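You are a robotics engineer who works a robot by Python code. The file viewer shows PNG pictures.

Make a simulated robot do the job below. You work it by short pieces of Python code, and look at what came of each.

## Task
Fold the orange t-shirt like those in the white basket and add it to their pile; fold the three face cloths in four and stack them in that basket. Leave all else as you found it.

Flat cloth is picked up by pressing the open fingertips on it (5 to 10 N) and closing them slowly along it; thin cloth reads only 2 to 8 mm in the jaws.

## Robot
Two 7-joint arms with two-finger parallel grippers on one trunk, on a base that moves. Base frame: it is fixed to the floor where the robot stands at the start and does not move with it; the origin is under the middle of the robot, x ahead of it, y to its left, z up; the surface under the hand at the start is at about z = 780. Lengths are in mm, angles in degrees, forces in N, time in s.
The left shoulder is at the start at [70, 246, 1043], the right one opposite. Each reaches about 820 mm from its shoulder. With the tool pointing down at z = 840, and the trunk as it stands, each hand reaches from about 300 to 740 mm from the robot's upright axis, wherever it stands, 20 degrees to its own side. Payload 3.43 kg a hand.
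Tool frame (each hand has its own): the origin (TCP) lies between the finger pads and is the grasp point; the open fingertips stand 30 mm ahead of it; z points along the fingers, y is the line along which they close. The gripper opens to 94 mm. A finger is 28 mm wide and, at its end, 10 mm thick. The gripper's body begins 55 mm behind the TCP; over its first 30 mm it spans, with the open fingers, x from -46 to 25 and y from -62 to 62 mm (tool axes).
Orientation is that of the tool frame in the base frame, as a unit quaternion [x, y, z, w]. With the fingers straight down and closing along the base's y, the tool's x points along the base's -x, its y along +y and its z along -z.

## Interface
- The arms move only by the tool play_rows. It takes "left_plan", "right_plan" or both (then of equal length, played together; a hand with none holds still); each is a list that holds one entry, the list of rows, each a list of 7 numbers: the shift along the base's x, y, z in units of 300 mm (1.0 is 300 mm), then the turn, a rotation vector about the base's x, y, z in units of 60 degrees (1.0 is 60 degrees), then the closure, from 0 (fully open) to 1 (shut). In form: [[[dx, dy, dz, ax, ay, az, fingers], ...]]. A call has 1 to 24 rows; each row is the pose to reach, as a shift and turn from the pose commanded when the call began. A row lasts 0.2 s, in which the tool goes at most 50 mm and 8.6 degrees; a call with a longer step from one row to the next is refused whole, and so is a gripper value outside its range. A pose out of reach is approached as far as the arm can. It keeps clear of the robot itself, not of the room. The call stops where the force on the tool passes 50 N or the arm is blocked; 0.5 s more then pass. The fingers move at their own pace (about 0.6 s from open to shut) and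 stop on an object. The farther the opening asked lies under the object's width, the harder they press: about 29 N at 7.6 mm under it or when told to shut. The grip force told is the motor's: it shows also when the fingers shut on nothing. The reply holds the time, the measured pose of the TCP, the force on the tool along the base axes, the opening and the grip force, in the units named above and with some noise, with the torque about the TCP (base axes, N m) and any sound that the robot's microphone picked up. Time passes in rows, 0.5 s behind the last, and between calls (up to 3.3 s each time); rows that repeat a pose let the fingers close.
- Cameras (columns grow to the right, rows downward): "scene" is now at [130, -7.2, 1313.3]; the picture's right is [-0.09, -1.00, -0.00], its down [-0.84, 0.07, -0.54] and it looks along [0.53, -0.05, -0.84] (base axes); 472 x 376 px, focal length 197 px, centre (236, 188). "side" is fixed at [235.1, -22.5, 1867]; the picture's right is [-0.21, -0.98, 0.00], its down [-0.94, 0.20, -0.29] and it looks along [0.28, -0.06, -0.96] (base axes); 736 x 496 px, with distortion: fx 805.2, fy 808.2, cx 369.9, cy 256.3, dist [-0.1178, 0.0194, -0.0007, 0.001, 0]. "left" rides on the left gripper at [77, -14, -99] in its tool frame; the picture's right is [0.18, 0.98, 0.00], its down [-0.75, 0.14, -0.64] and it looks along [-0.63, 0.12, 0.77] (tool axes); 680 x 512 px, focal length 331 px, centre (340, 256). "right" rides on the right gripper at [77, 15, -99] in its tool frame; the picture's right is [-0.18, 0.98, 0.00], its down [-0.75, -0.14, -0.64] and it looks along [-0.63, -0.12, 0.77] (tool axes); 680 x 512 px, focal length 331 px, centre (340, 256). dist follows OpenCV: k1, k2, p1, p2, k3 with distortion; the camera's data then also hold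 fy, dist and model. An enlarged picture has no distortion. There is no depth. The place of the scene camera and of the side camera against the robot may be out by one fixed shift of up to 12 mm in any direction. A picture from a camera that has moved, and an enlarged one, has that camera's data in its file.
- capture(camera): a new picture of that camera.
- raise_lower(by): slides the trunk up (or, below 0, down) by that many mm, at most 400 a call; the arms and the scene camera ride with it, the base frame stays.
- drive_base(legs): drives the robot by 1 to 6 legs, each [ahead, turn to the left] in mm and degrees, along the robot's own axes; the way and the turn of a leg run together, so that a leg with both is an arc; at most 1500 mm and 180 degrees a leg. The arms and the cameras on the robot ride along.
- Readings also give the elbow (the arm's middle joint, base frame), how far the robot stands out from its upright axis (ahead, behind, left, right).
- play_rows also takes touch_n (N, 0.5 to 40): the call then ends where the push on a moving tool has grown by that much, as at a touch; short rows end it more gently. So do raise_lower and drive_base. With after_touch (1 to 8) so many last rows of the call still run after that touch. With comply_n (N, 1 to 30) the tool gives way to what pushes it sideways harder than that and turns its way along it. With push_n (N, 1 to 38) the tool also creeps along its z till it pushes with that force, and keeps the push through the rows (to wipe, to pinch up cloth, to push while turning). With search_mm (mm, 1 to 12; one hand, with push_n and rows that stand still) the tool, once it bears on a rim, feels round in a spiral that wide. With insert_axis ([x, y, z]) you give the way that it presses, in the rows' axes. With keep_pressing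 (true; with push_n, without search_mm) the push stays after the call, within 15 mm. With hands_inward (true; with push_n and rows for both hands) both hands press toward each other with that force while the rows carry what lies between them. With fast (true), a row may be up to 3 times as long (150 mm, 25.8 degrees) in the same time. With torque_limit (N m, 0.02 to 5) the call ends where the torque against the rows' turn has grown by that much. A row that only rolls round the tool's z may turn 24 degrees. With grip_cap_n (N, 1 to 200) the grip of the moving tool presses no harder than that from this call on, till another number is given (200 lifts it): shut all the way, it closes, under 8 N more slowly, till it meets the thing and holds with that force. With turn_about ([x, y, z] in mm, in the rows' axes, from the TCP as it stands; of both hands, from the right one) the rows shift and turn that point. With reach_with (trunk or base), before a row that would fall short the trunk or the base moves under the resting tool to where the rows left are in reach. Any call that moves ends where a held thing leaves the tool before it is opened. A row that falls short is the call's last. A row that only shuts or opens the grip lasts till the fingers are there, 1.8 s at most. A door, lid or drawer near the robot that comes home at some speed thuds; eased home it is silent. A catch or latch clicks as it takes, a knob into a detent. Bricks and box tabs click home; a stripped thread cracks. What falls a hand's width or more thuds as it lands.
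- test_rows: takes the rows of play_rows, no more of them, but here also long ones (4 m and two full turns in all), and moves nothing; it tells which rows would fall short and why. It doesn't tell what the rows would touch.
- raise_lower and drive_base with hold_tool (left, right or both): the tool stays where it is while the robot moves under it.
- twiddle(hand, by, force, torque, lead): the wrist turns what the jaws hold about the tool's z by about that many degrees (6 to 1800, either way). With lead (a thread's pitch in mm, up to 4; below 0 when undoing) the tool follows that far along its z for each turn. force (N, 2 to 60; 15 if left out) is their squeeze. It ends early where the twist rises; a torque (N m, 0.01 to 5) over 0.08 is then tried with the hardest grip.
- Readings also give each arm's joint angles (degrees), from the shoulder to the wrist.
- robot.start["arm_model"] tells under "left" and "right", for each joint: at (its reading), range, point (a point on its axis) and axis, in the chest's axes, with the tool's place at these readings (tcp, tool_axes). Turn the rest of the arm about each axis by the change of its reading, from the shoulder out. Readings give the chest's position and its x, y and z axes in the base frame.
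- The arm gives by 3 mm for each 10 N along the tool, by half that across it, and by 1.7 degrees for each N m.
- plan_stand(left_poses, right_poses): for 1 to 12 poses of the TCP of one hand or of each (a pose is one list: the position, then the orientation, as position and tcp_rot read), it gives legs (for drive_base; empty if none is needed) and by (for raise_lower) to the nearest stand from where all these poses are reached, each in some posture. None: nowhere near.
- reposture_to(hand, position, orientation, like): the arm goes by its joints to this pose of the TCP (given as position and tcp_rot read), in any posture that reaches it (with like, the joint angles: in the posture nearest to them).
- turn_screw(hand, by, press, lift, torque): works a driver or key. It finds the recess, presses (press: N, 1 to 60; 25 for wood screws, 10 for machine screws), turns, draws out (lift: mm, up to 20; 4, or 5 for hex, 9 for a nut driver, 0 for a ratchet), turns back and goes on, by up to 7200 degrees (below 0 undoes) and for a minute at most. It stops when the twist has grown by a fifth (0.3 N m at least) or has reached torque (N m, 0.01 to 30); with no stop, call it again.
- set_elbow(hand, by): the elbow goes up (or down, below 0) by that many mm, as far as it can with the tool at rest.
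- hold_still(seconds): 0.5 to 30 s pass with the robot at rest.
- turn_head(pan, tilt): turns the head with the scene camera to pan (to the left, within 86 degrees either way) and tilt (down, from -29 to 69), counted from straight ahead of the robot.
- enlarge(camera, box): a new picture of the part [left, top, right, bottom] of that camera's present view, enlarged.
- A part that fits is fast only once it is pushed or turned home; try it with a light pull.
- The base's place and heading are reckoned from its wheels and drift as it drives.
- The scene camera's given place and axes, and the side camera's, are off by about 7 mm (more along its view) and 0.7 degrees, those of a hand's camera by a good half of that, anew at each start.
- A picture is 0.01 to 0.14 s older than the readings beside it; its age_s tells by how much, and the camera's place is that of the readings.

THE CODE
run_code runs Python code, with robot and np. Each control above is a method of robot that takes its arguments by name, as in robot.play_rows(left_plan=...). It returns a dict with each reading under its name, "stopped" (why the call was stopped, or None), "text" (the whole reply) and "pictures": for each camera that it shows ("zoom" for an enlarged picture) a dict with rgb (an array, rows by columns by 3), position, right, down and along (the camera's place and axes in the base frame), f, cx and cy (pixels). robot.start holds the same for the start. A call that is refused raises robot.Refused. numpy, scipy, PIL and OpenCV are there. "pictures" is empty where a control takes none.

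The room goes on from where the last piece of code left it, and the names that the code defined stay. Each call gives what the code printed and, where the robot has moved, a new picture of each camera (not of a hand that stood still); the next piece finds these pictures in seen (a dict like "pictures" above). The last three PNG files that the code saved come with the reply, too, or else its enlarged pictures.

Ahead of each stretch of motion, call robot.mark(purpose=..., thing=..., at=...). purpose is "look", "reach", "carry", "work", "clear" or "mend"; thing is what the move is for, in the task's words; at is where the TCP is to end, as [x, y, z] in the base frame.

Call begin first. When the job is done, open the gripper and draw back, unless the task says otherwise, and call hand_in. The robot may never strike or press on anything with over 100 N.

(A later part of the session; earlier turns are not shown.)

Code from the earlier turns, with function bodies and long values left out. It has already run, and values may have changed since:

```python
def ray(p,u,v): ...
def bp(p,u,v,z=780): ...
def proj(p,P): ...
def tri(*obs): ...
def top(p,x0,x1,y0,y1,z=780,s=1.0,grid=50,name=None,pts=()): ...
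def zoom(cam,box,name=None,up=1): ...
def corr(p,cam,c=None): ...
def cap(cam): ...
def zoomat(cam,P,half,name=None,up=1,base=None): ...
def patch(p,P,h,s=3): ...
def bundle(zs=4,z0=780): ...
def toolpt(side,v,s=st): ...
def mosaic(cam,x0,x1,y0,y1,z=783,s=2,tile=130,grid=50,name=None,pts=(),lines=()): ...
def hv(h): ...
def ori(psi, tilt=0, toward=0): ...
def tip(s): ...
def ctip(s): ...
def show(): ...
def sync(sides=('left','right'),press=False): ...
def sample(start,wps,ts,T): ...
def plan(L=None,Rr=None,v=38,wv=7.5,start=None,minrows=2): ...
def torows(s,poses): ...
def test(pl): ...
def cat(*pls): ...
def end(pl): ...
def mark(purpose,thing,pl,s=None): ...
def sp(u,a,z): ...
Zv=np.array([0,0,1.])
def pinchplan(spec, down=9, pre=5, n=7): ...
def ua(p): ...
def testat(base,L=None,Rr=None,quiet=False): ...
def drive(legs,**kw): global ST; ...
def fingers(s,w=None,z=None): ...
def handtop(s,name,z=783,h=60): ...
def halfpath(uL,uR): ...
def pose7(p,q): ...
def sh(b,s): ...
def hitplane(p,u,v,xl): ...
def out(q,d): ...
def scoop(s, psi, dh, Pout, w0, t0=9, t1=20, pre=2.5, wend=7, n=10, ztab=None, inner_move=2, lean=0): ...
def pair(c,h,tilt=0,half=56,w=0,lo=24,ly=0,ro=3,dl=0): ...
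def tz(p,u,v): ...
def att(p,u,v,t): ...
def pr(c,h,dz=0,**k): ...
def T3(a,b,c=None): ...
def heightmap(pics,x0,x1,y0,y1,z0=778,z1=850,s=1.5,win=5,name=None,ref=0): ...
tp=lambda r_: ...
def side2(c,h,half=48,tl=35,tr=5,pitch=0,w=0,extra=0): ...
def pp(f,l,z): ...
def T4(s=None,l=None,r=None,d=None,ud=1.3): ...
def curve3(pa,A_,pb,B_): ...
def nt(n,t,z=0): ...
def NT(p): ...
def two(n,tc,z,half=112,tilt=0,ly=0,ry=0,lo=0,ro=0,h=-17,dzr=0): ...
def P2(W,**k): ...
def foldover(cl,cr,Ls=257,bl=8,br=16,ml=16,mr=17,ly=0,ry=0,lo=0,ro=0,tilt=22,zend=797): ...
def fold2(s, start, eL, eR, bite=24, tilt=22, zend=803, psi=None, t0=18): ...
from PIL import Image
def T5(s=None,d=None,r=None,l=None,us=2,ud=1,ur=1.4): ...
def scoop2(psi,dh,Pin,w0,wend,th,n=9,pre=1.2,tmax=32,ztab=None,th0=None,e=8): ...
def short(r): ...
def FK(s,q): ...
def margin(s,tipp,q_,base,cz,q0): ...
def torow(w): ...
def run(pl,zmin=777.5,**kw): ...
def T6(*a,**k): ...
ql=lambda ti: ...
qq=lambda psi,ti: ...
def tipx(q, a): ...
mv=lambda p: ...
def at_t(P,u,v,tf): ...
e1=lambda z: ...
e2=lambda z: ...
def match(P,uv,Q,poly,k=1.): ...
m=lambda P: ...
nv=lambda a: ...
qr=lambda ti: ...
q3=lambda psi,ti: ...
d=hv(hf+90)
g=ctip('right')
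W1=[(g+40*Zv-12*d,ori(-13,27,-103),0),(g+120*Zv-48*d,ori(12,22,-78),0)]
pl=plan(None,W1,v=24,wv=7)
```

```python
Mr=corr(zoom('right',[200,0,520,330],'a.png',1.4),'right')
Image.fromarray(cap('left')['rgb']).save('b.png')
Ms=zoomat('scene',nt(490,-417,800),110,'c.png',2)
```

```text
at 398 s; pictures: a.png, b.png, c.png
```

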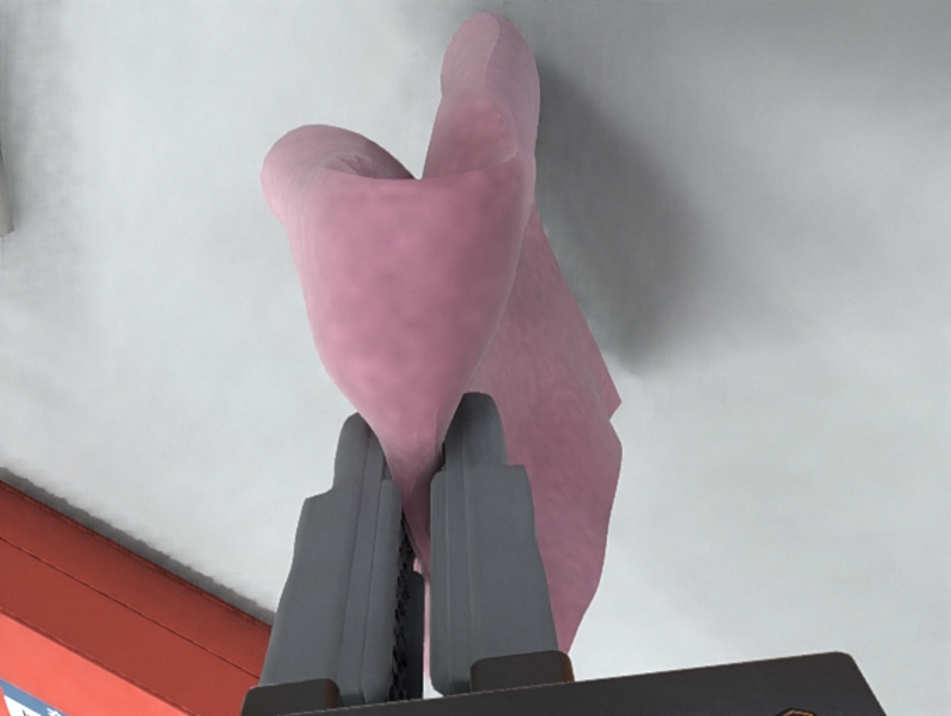

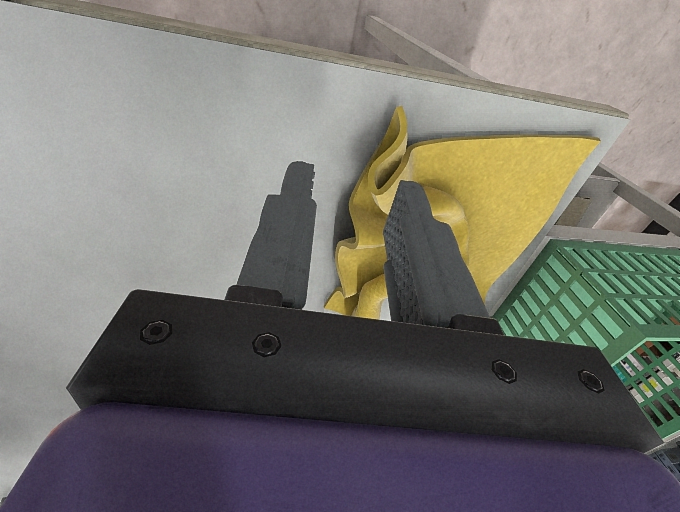

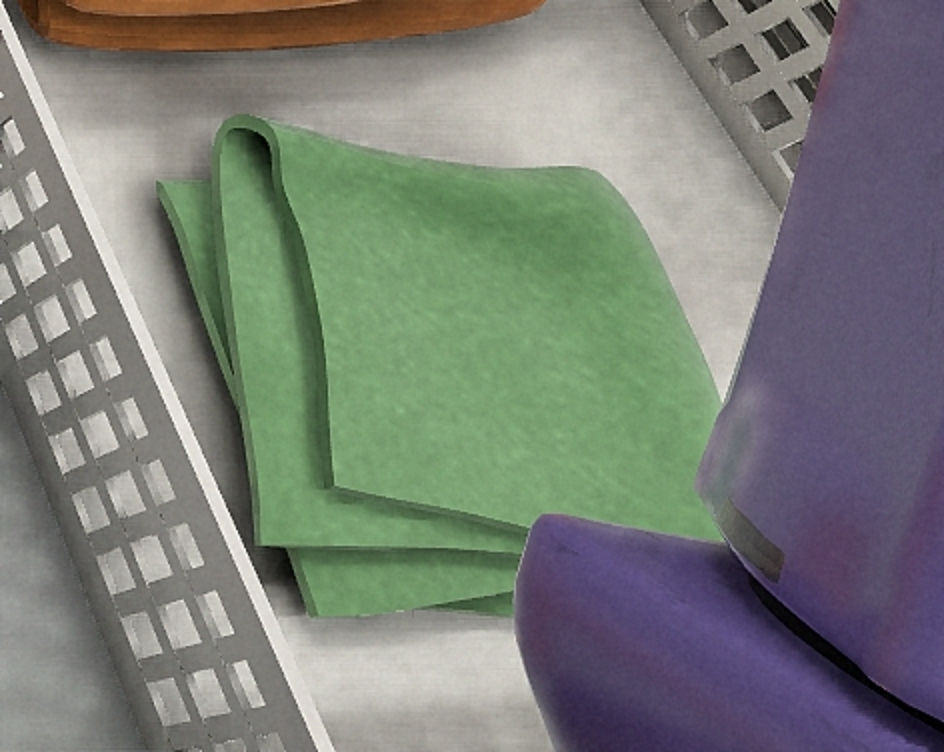

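```python
Ms=zoomat('scene',ctip('right')-40*Zv,90); Md=zoomat('side',ctip('right')-40*Zv,80)
print(NT(tip('right')) if callable(tip) else '')
print(T6(s=(278,450),r=(620,403)),T6(s=(268,403),r=(622,450)),T6(s=(645,698),r=(490,14)),T6(s=(645,698),d=(545,646),r=(490,14),ud=1.3))
print(T6(s=(768,445),d=(730,410),r=(275,140),ud=1.3))
```

```text
[733.7 -57.5 912. ]
(array([780.7, -15.2, 781.1]), [0.2, 0.2]) (array([770.5, -10.9, 820.1]), [1.9, 1.9]) (array([ 685.6, -103.1,  789.8]), [1.4, 1.4]) (array([677.7, -94.7, 808.3]), [3.6, 7.4, 5.9])
(array([ 712.6, -125.2,  865.7]), [3.0, 6.4, 3.4])
at 398 s; pictures: 1475_zoom.png, 1477_zoom.png
```

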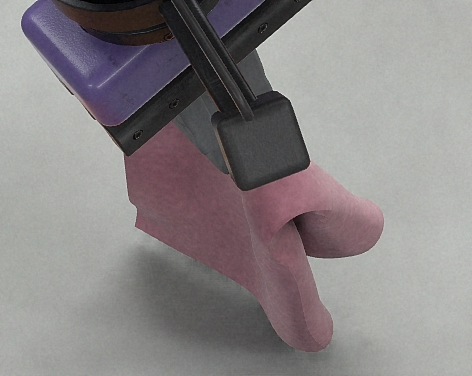

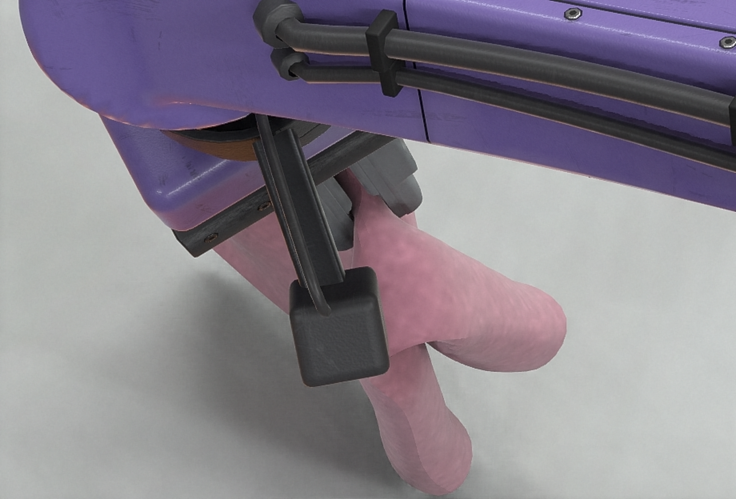

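```python
W1=[(nt(735,-190,980),ori(88,16,-2),0),(nt(635,-318,992),ori(140,18,50),0),(nt(535,-348,980),ori(156,21,66),0),(nt(497,-348,955),ori(159,23,69),0)]
pl=plan(None,W1,v=36,wv=7.6); print(len(pl['right']),short(test(pl)))
if short(test(pl))=='ok':
    mark('carry','pink face cloth',pl); run(pl)
    Ms=zoomat('scene',ctip('right')-70*Zv,130,'c.png',2); Md=zoomat('side',ctip('right')-70*Zv,110,'b.png',1.3); Mr=corr(zoom('right',[160,0,560,330],'a.png',1.4),'right')
```

```text
23 rows: every row is in reach
23 ok
23 rows: every row is in reach
t 402.9 stopped None base [264.5, -40.6, -17.5] chest z 1042.9
  left tip [926.  141.3 879.9] F [-0.2, 0.0, -0.2] w 34.7 g 0.0 q [84.8, 60.6, 105.7, 86.6, -58.6, -115.2, -26.9]
  right tip [ 372.9 -477.8  956.4] F [-0.8, 0.6, -0.7] w 9.6 g 25.7 q [116.8, 123.4, 96.1, 134.2, 4.1, -148.2, -92.8]
   ["right joints allow a turn about the tool's z of: [320.0, -90.0]", 'stops so far: 2, the hardest at 63 N']
at 404 s; pictures: scene, right, side, c.png, b.png, a.png
```

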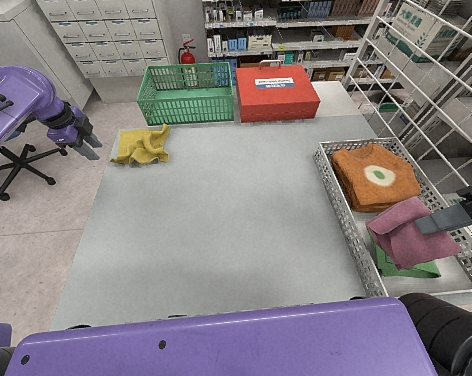

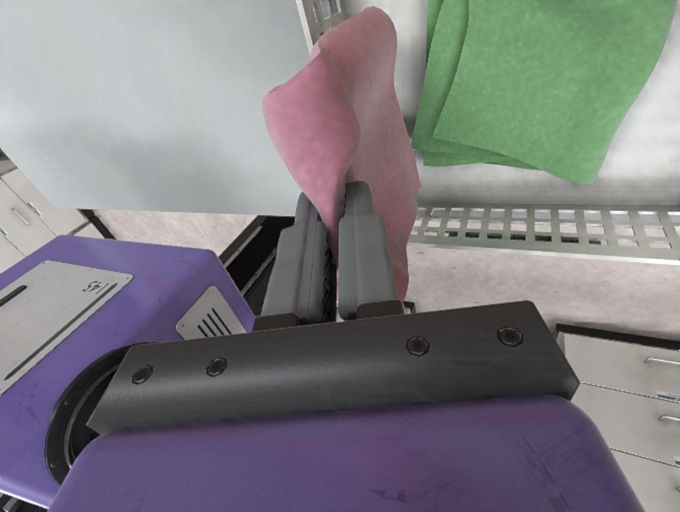

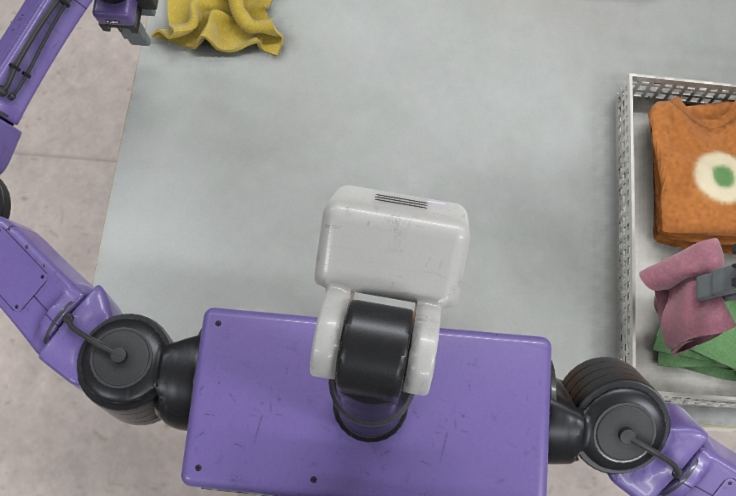

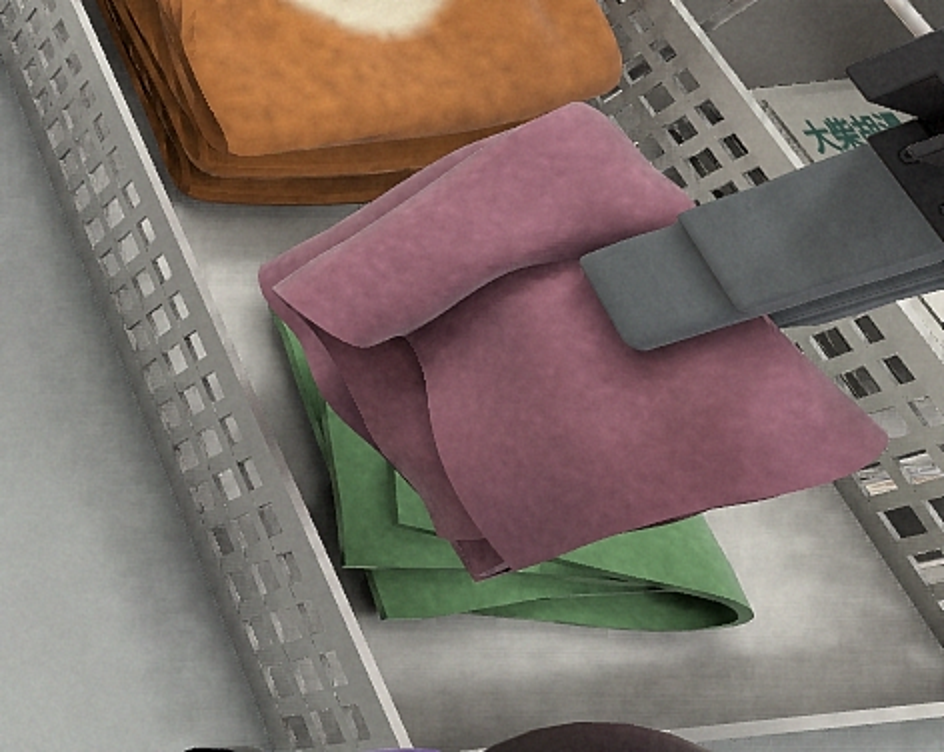

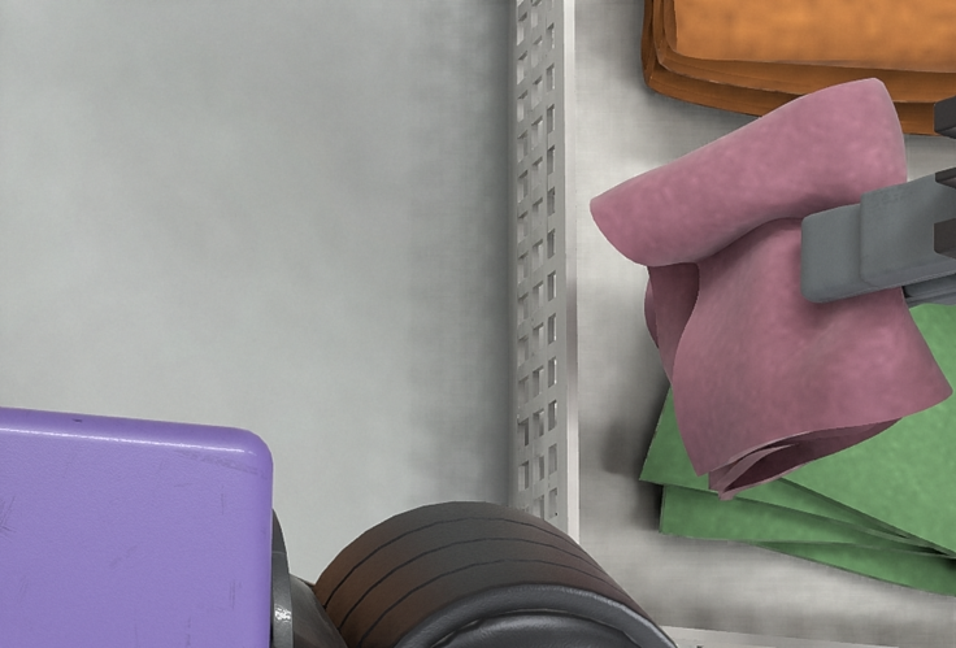

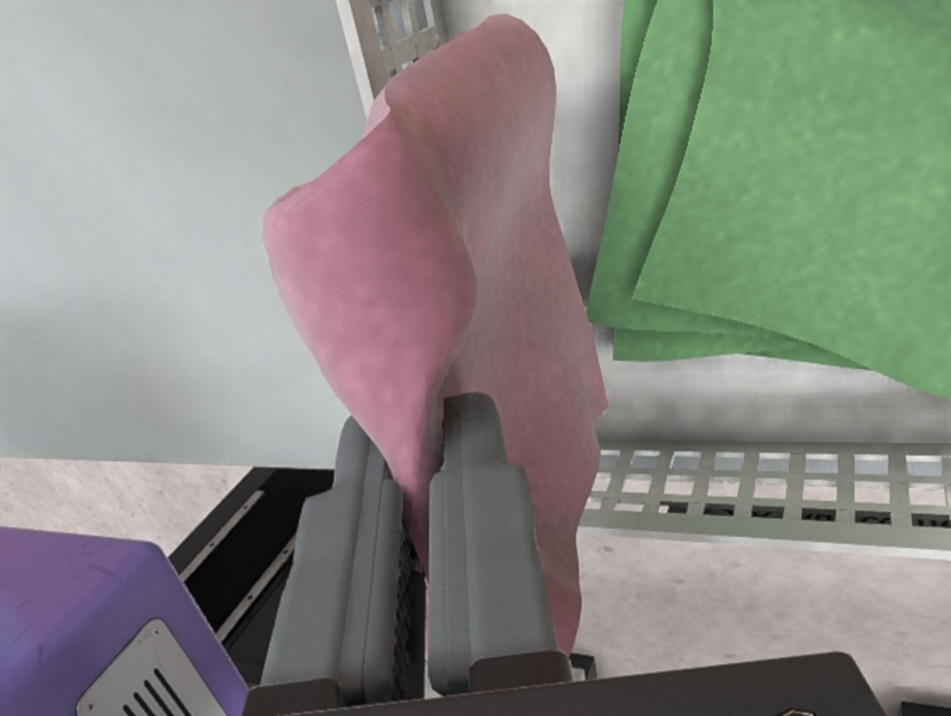

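```python
print(T6(s=(478,578),d=(725,500),r=(605,408),ud=1.3))
print(T6(s=(262,280),r=(497,15)))
print(T6(s=(275,290),d=(592,205),ud=1.3))
print('fold near',T6(s=(885,445),d=(950,392),ud=1.3),'fold far',T6(s=(580,103),d=(875,80),ud=1.3))
print('green', T6(s=(343,567),d=(641,478),r=(590,320),ud=1.3),T6(s=(383,617),d=(660,532),r=(613,358),ud=1.3), np.round(NT(bp(Ms,750/2,615/2,795))))
```

```text
(array([ 439.7, -352.6,  836.5]), [1.1, 3.1, 2.5])
(array([ 559.3, -333.7,  826.1]), [1.7, 1.7])
(array([ 528.9, -281.8,  902.6]), [0.8, 0.8])
fold near (array([ 449.5, -368.1,  978.8]), [4.0, 4.0]) fold far (array([ 556.5, -351.9,  974.5]), [1.9, 1.9])
green (array([ 454. , -337.9,  791.1]), [1.9, 3.8, 2.4]) (array([ 435.1, -345.5,  789. ]), [1.6, 2.9, 1.7]) [ 420. -480.  795.]
at 404 s; pictures: none, as the robot has not moved
```

```python
W=[(nt(492,-358,926),ori(156,23,66),0),(nt(490,-378,906),ori(156,24,66),0),(nt(488,-408,872),ori(157,23,67),0),(nt(486,-432,841),ori(158,20,68),0),(nt(485,-445,822),ori(158,17,68),0)]
pl=plan(None,W,v=20); r_=short(test(pl)); print(len(pl['right']),r_)
if r_=='ok':
    mark('carry','pink face cloth',pl); run(pl)
    Ms=zoomat('scene',nt(490,-417,810),120,'c.png',2); Md=zoomat('side',nt(490,-417,810),100,'b.png',1.3)
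```

```text
11 rows: every row is in reach
11 ok
t 406.2 stopped None base [264.5, -40.6, -17.5] chest z 1044.1
  left tip [926.  141.3 879.9] F [0.5, 0.0, 0.1] w 34.7 g 0.1 q [84.7, 60.6, 105.6, 86.6, -58.8, -115.0, -27.0]
  right tip [ 333.3 -566.9  824. ] F [0.9, 1.7, 0.8] w 9.4 g 25.2 q [118.5, 136.0, 75.1, 126.2, -33.4, -137.4, -127.5]
   ["right joints allow a turn about the tool's z of: [360.0, -60.0]", 'stops so far: 2, the hardest at 63 N']
at 407 s; pictures: scene, right, side, c.png, b.png
```

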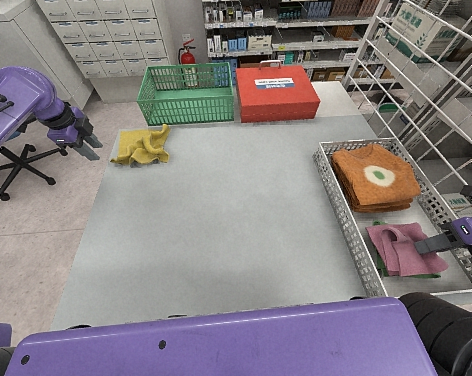

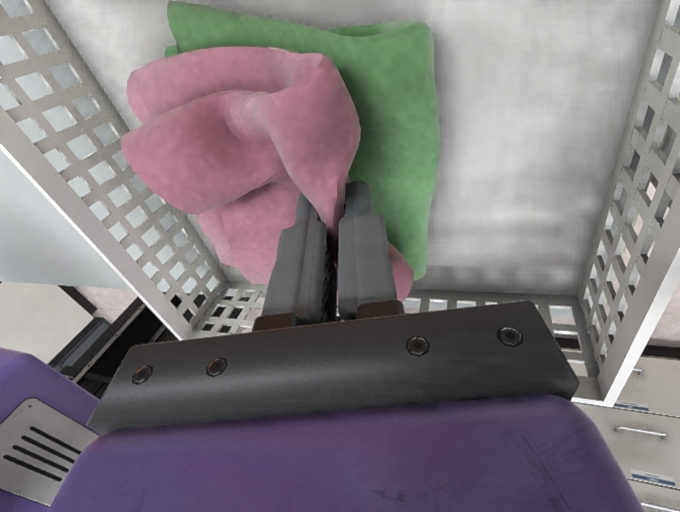

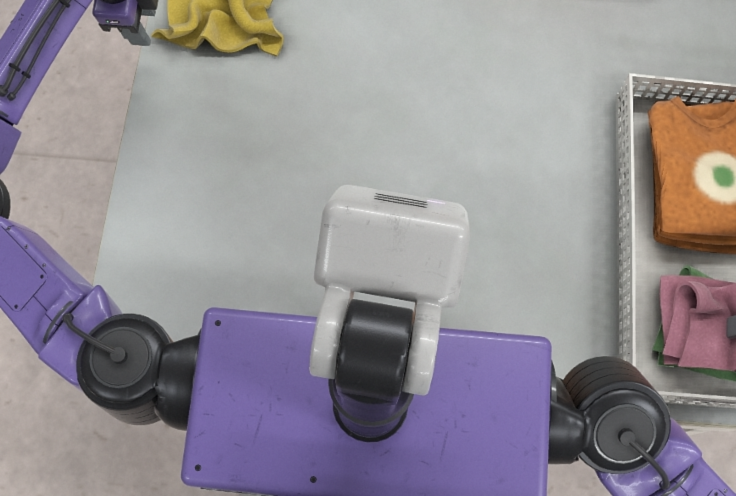

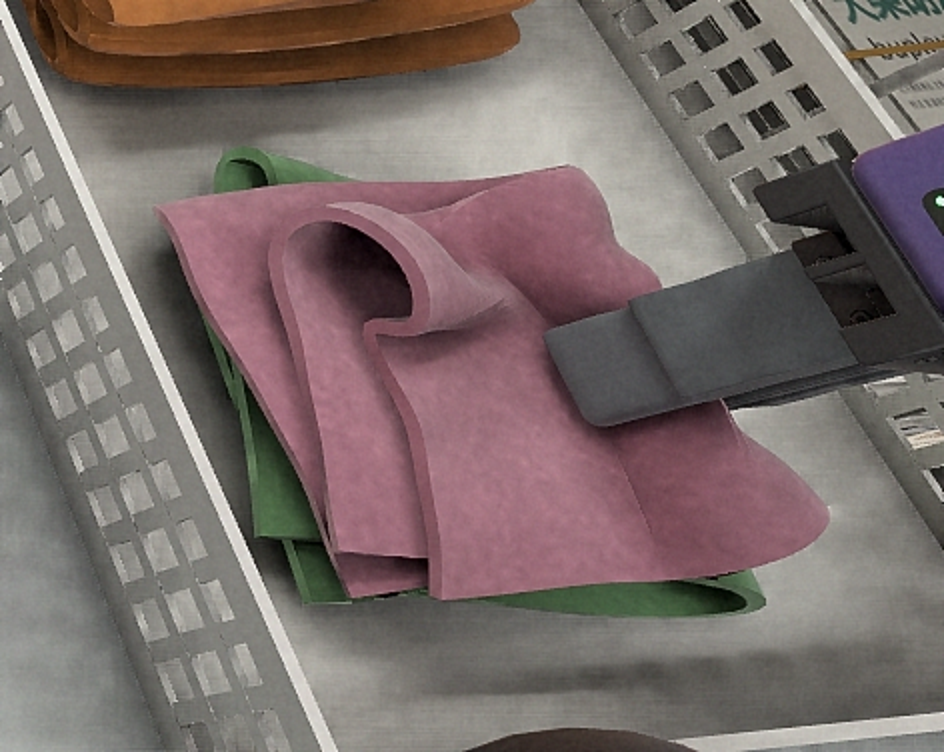

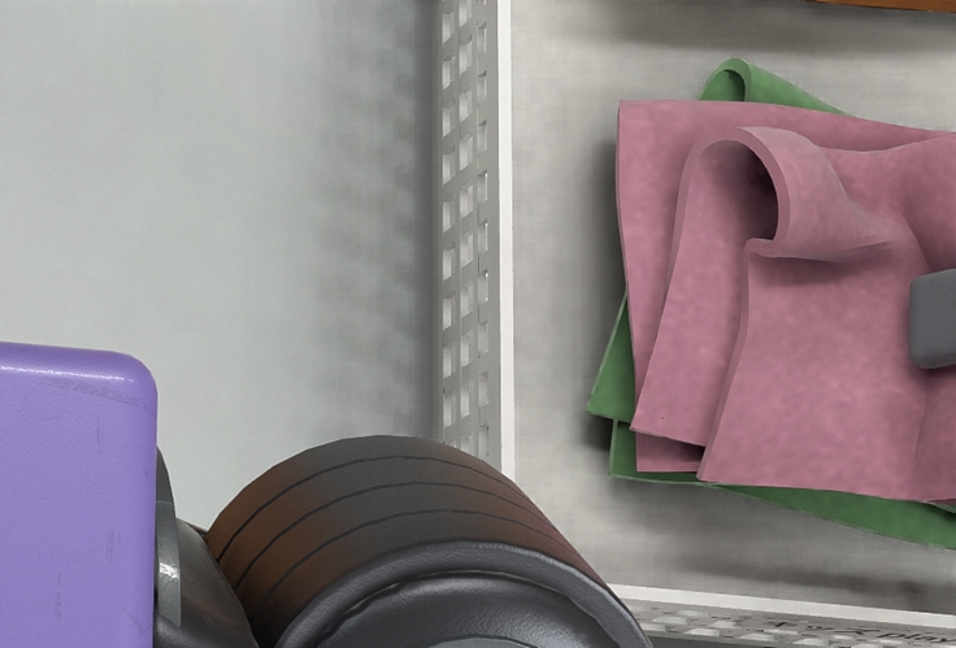

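```python
W=[(nt(489,-450,820),ori(151,16,61),0)]
W2=[(nt(489,-452,820),ori(151,15,61),14),(nt(488,-462,825),ori(152,9,62),26),(nt(487,-476,834),ori(154,3,64),36),(nt(488,-474,862),ori(156,4,66),36),(nt(495,-450,905),ori(158,10,68),30)]
p1=plan(None,W,v=10,wv=4); pl=cat(p1,plan(None,W2,v=14,start=end(p1))); r_=short(test(pl)); print(len(pl['right']),r_)
for q_ in pl['right']: print(np.round(NT(tp(q_))),round(q_[2]))
if r_=='ok':
    mark('clear','pink face cloth',pl); run(pl)
    Ms=zoomat('scene',nt(490,-417,810),120,'c.png',2); Md=zoomat('side',nt(490,-417,810),100,'b.png',1.3)
```

```text
14 rows: every row is in reach
14 ok
[ 486. -446.  822.] 0
[ 487. -448.  821.] 0
[ 488. -449.  820.] 0
[ 489. -450.  820.] 0
[ 489. -451.  820.] 9
[ 488. -458.  822.] 21
[ 487. -472.  830.] 32
[ 487. -476.  842.] 36
[ 488. -475.  855.] 36
[ 488. -473.  869.] 35
[ 490. -467.  882.] 33
[ 492. -460.  893.] 32
[ 494. -453.  901.] 31
[ 495. -450.  905.] 30
t 411.0 stopped None base [264.5, -40.6, -17.5] chest z 1044.0
  left tip [926.  141.2 879.9] F [0.5, 0.4, 0.1] w 34.7 g 0.2 q [84.7, 60.6, 105.6, 86.6, -58.8, -115.0, -27.0]
  right tip [ 341.1 -574.7  906.4] F [-0.5, -0.6, 0.0] w 30.4 g 0.0 q [105.4, 127.8, 96.0, 127.4, -20.9, -141.9, -117.3]
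   ["right joints allow a turn about the tool's z of: [340.0, -70.0]", 'stops so far: 2, the hardest at 63 N']
at 411 s; pictures: scene, right, side, c.png, b.png
```

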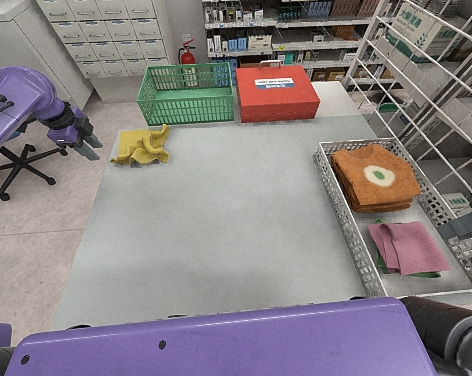

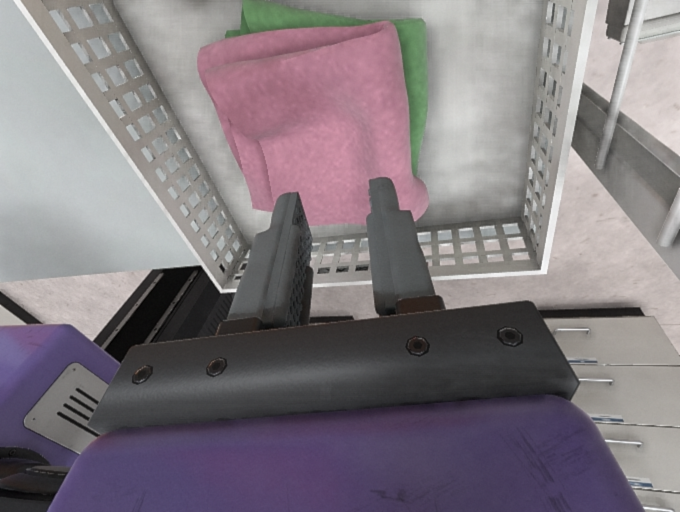

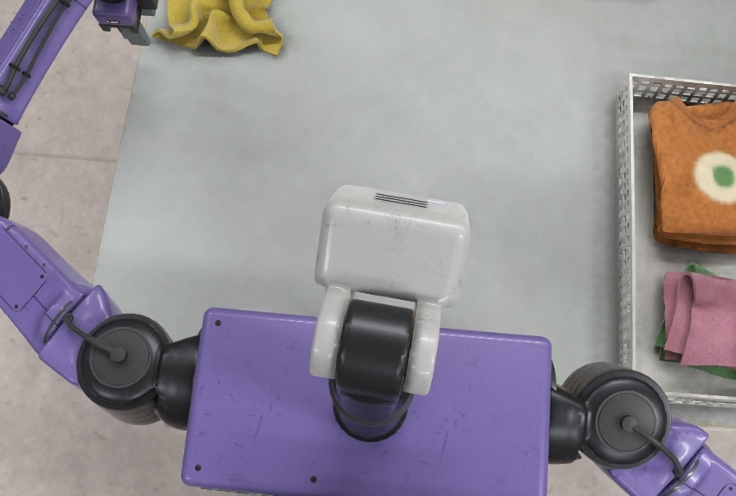

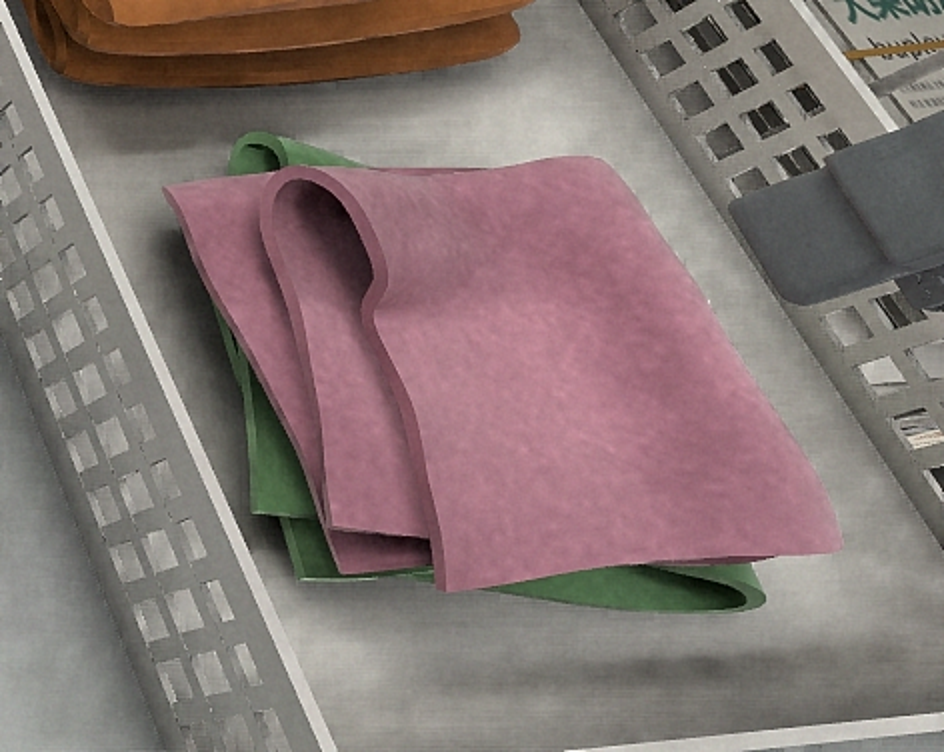

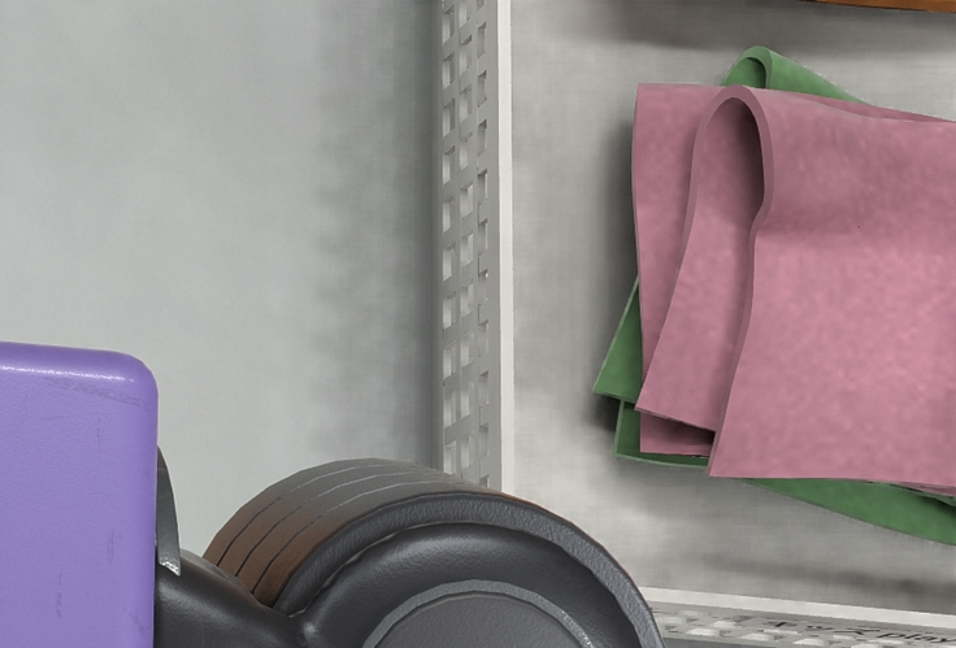

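```python
Mr=corr(zoom('right',[160,0,480,240],'a.png',1.4),'right')
print('loop top',T6(s=(345,190),d=(765,115),ud=1.3),T6(s=(300,168),d=(738,87),ud=1.3),'kink',T6(s=(366,312),d=(752,232),ud=1.3))
print('far left',T6(s=(163,187),d=(638,84),ud=1.3))
print('near top',T6(s=(438,590),d=(710,475),ud=1.3),'3rd',T6(s=(328,527),d=(636,408),ud=1.3),'2nd',T6(s=(338,572),d=(642,452),ud=1.3))
print('fold',np.round(NT(bp(Ms,840/2,550/2,815))),np.round(NT(bp(Ms,600/2,160/2,815))))
print('green',T6(s=(251,513),d=(595,390),ud=1.3),T6(s=(297,579),d=(614,457),ud=1.3),T6(s=(255,133),d=(757,47),ud=1.3),np.round(NT(bp(Ms,765/2,598/2,795))))
Ml=corr(zoom('left',[300,60,640,330],'l.png',1.4),'left')
Ms2=zoomat('scene',nt(930,320,790),120,'c.png',2); 
```

```text
loop top (array([ 542.3, -372.8,  852.4]), [2.1, 2.1]) (array([ 552.4, -366.7,  847.3]), [2.1, 2.1]) kink (array([ 509.1, -374.9,  833.4]), [1.9, 1.9])
far left (array([ 563.5, -349.6,  807.3]), [1.9, 1.9])
near top (array([ 431.8, -363.3,  821.7]), [2.0, 2.0]) 3rd (array([ 451.5, -340.9,  820.9]), [2.0, 2.0]) 2nd (array([ 440.5, -347.6,  806.8]), [1.8, 1.8])
fold [ 429. -492.  815.] [ 554. -495.  815.]
green (array([ 460.9, -335.9,  798. ]), [2.4, 2.4]) (array([ 440.8, -343.2,  793.9]), [1.7, 1.7]) (array([ 579.1, -388.8,  809.3]), [2.1, 2.1]) [ 420. -480.  795.]
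at 411 s; pictures: a.png, l.png, c.png
```

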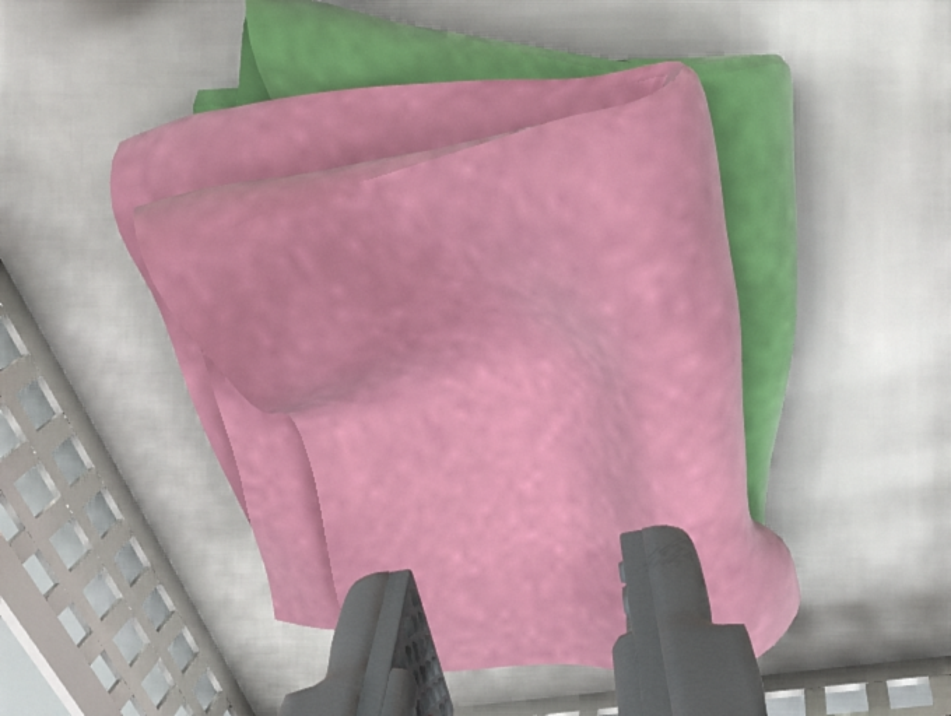

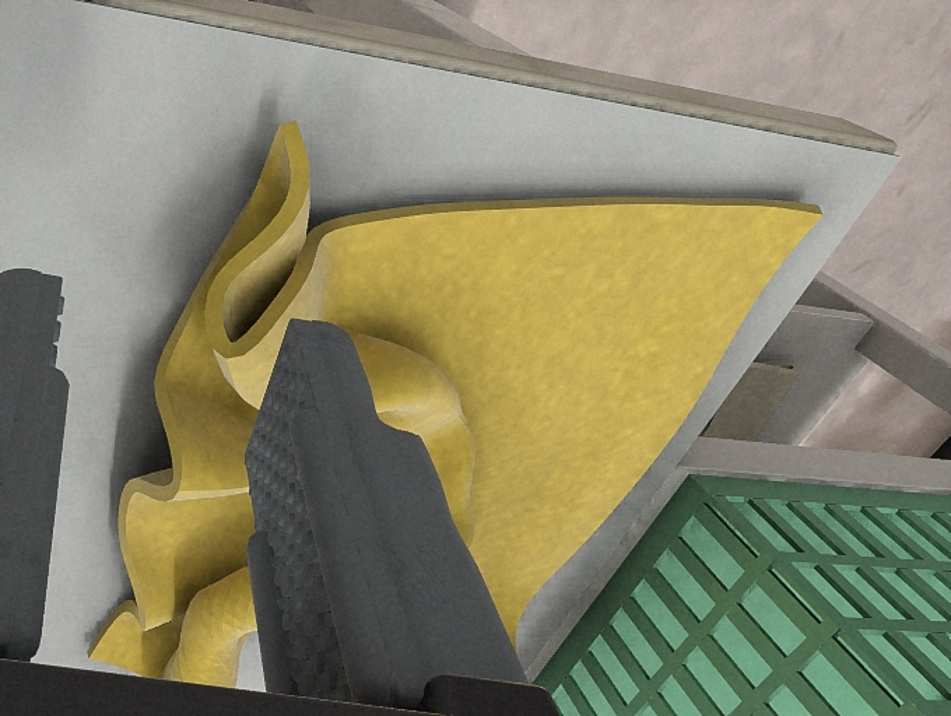

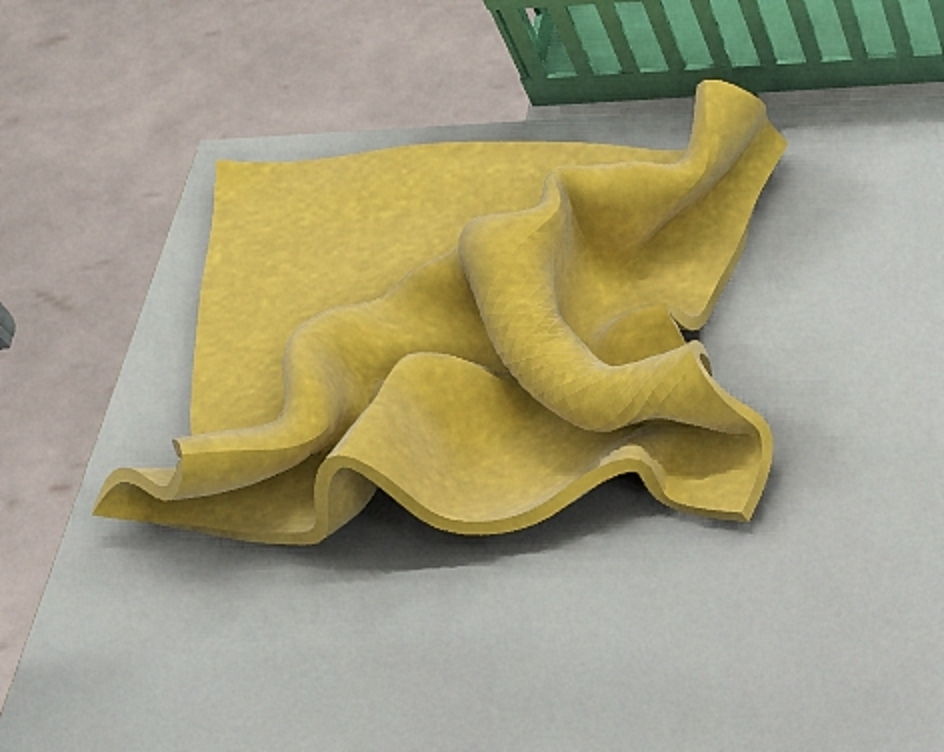

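```python
Ms=Ms2; Md=zoomat('side',nt(880,330,790),70,'b.png',1.3)
for nm,s_,l_ in (('NL',(93,514),(290,122)),('NR',(750,520),(88,655)),('loopL',(178,445),(225,355)),('bump',(345,460),(125,487)),('edge low',(318,540),(178,485)),('L hump',(122,470),(302,178)),('FL',(216,160),(821,210)),('bump2',(632,452),(125,603))):
    print(nm,T6(s=s_,l=l_))
zoom('left',[350,90,450,200],'l.png',1.4)
Ms3=zoomat('scene',nt(870,400,795),30,'c.png',2)
```

```text
NL (array([883.8, 426.5, 790.6]), [0.9, 0.9])
NR (array([865.6, 226.6, 783.9]), [0.4, 0.4])
loopL (array([873. , 381.5, 826.1]), [1.2, 1.2])
bump (array([860.6, 334. , 822.1]), [5.2, 5.2])
edge low (array([861. , 341.7, 812.9]), [12.6, 12.6])
L hump (array([889.8, 415.6, 799.5]), [1.6, 1.6])
FL (array([1043.7,  424.2,  789.2]), [0.1, 0.1])
bump2 (array([877.7, 261.6, 796.1]), [6.5, 6.5])
at 411 s; pictures: b.png, l.png, c.png
```

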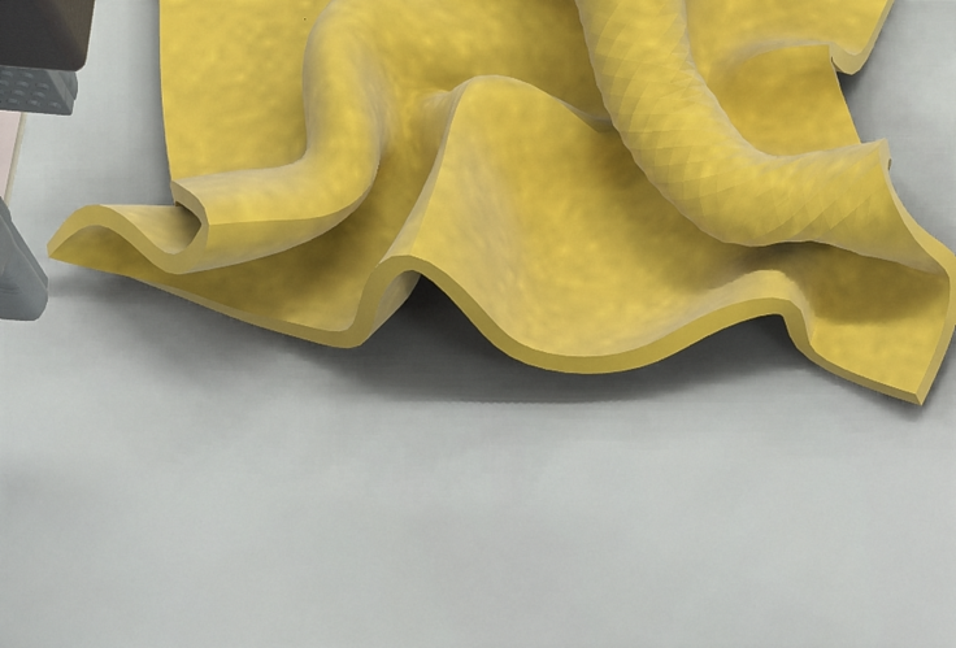

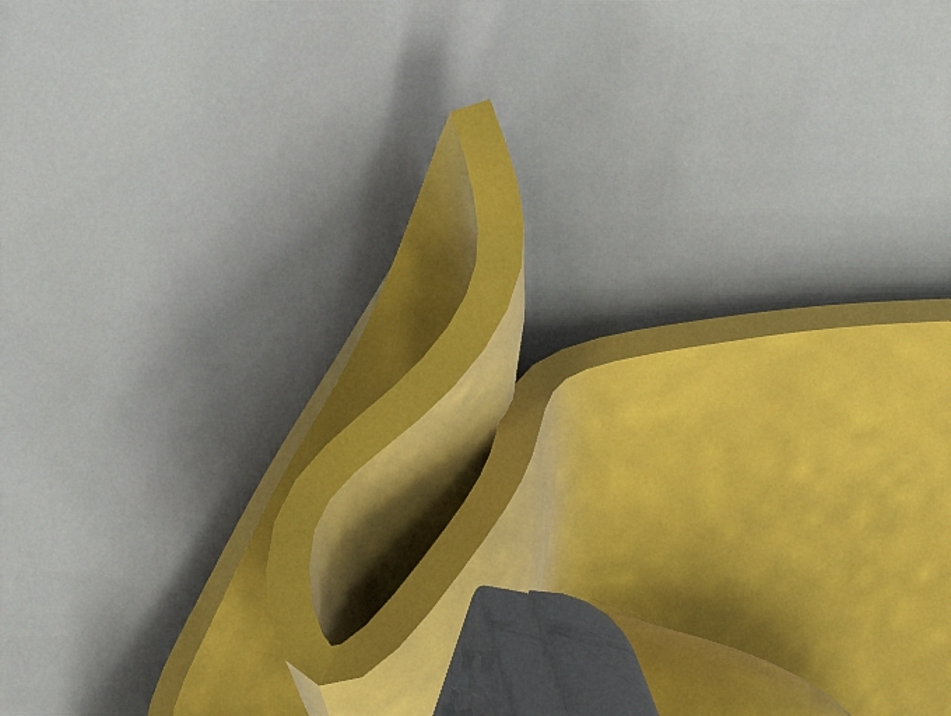

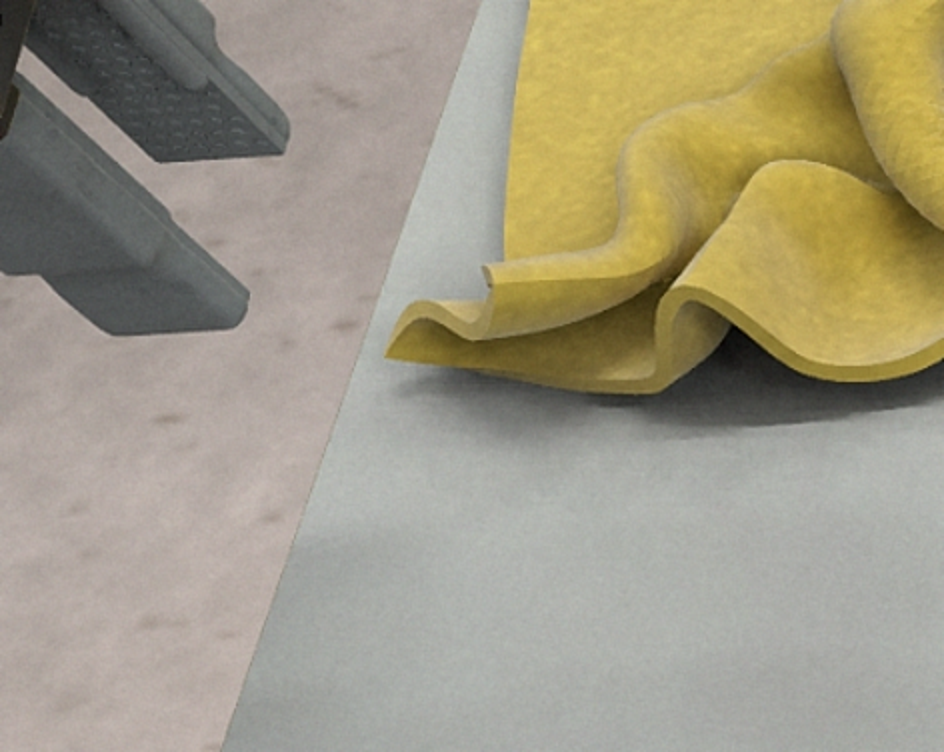

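```python
print('NL',T6(s=(93,514),d=(50,255),l=(290,122),ud=1.3))
print('hump',T6(s=(122,470),d=(95,207),l=(302,178),ud=1.3))
print('dip',T6(s=(170,497),d=(178,270),l=(215,290),ud=1.3))
print('loop',T6(s=(178,445),d=(185,195),l=(225,355),ud=1.3))
for u,v in ((320,232),(350,222),(400,212)): print('flat left edge',np.round(NT(bp(Ml,u/1.4,v/1.4,786))))
for u,v in ((280,125),(255,185),(215,258),(180,320),(158,375)): print('near edge',[np.round(NT(bp(Ml,u/1.4,v/1.4,z))) for z in (785,795)])
Ms=zoomat('scene',nt(875,240,795),30,'c.png',2); Md=zoomat('side',nt(875,240,795),45,'b.png',1.3)
```

```text
NL (array([882.7, 427.1, 790.7]), [0.4, 2.3, 2.1])
hump (array([889.1, 416. , 799.8]), [2.2, 1.3, 1.0])
dip (array([869.3, 391.5, 809.8]), [0.6, 1.9, 1.4])
loop (array([872.9, 383.7, 828.4]), [3.3, 3.9, 1.9])
flat left edge [903. 399. 786.]
flat left edge [910. 403. 786.]
flat left edge [923. 407. 786.]
near edge [array([884., 424., 785.]), array([881., 426., 795.])]
near edge [array([882., 409., 785.]), array([879., 412., 795.])]
near edge [array([877., 388., 785.]), array([873., 392., 795.])]
near edge [array([871., 369., 785.]), array([868., 374., 795.])]
near edge [array([868., 351., 785.]), array([866., 357., 795.])]
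at 411 s; pictures: c.png, b.png
```

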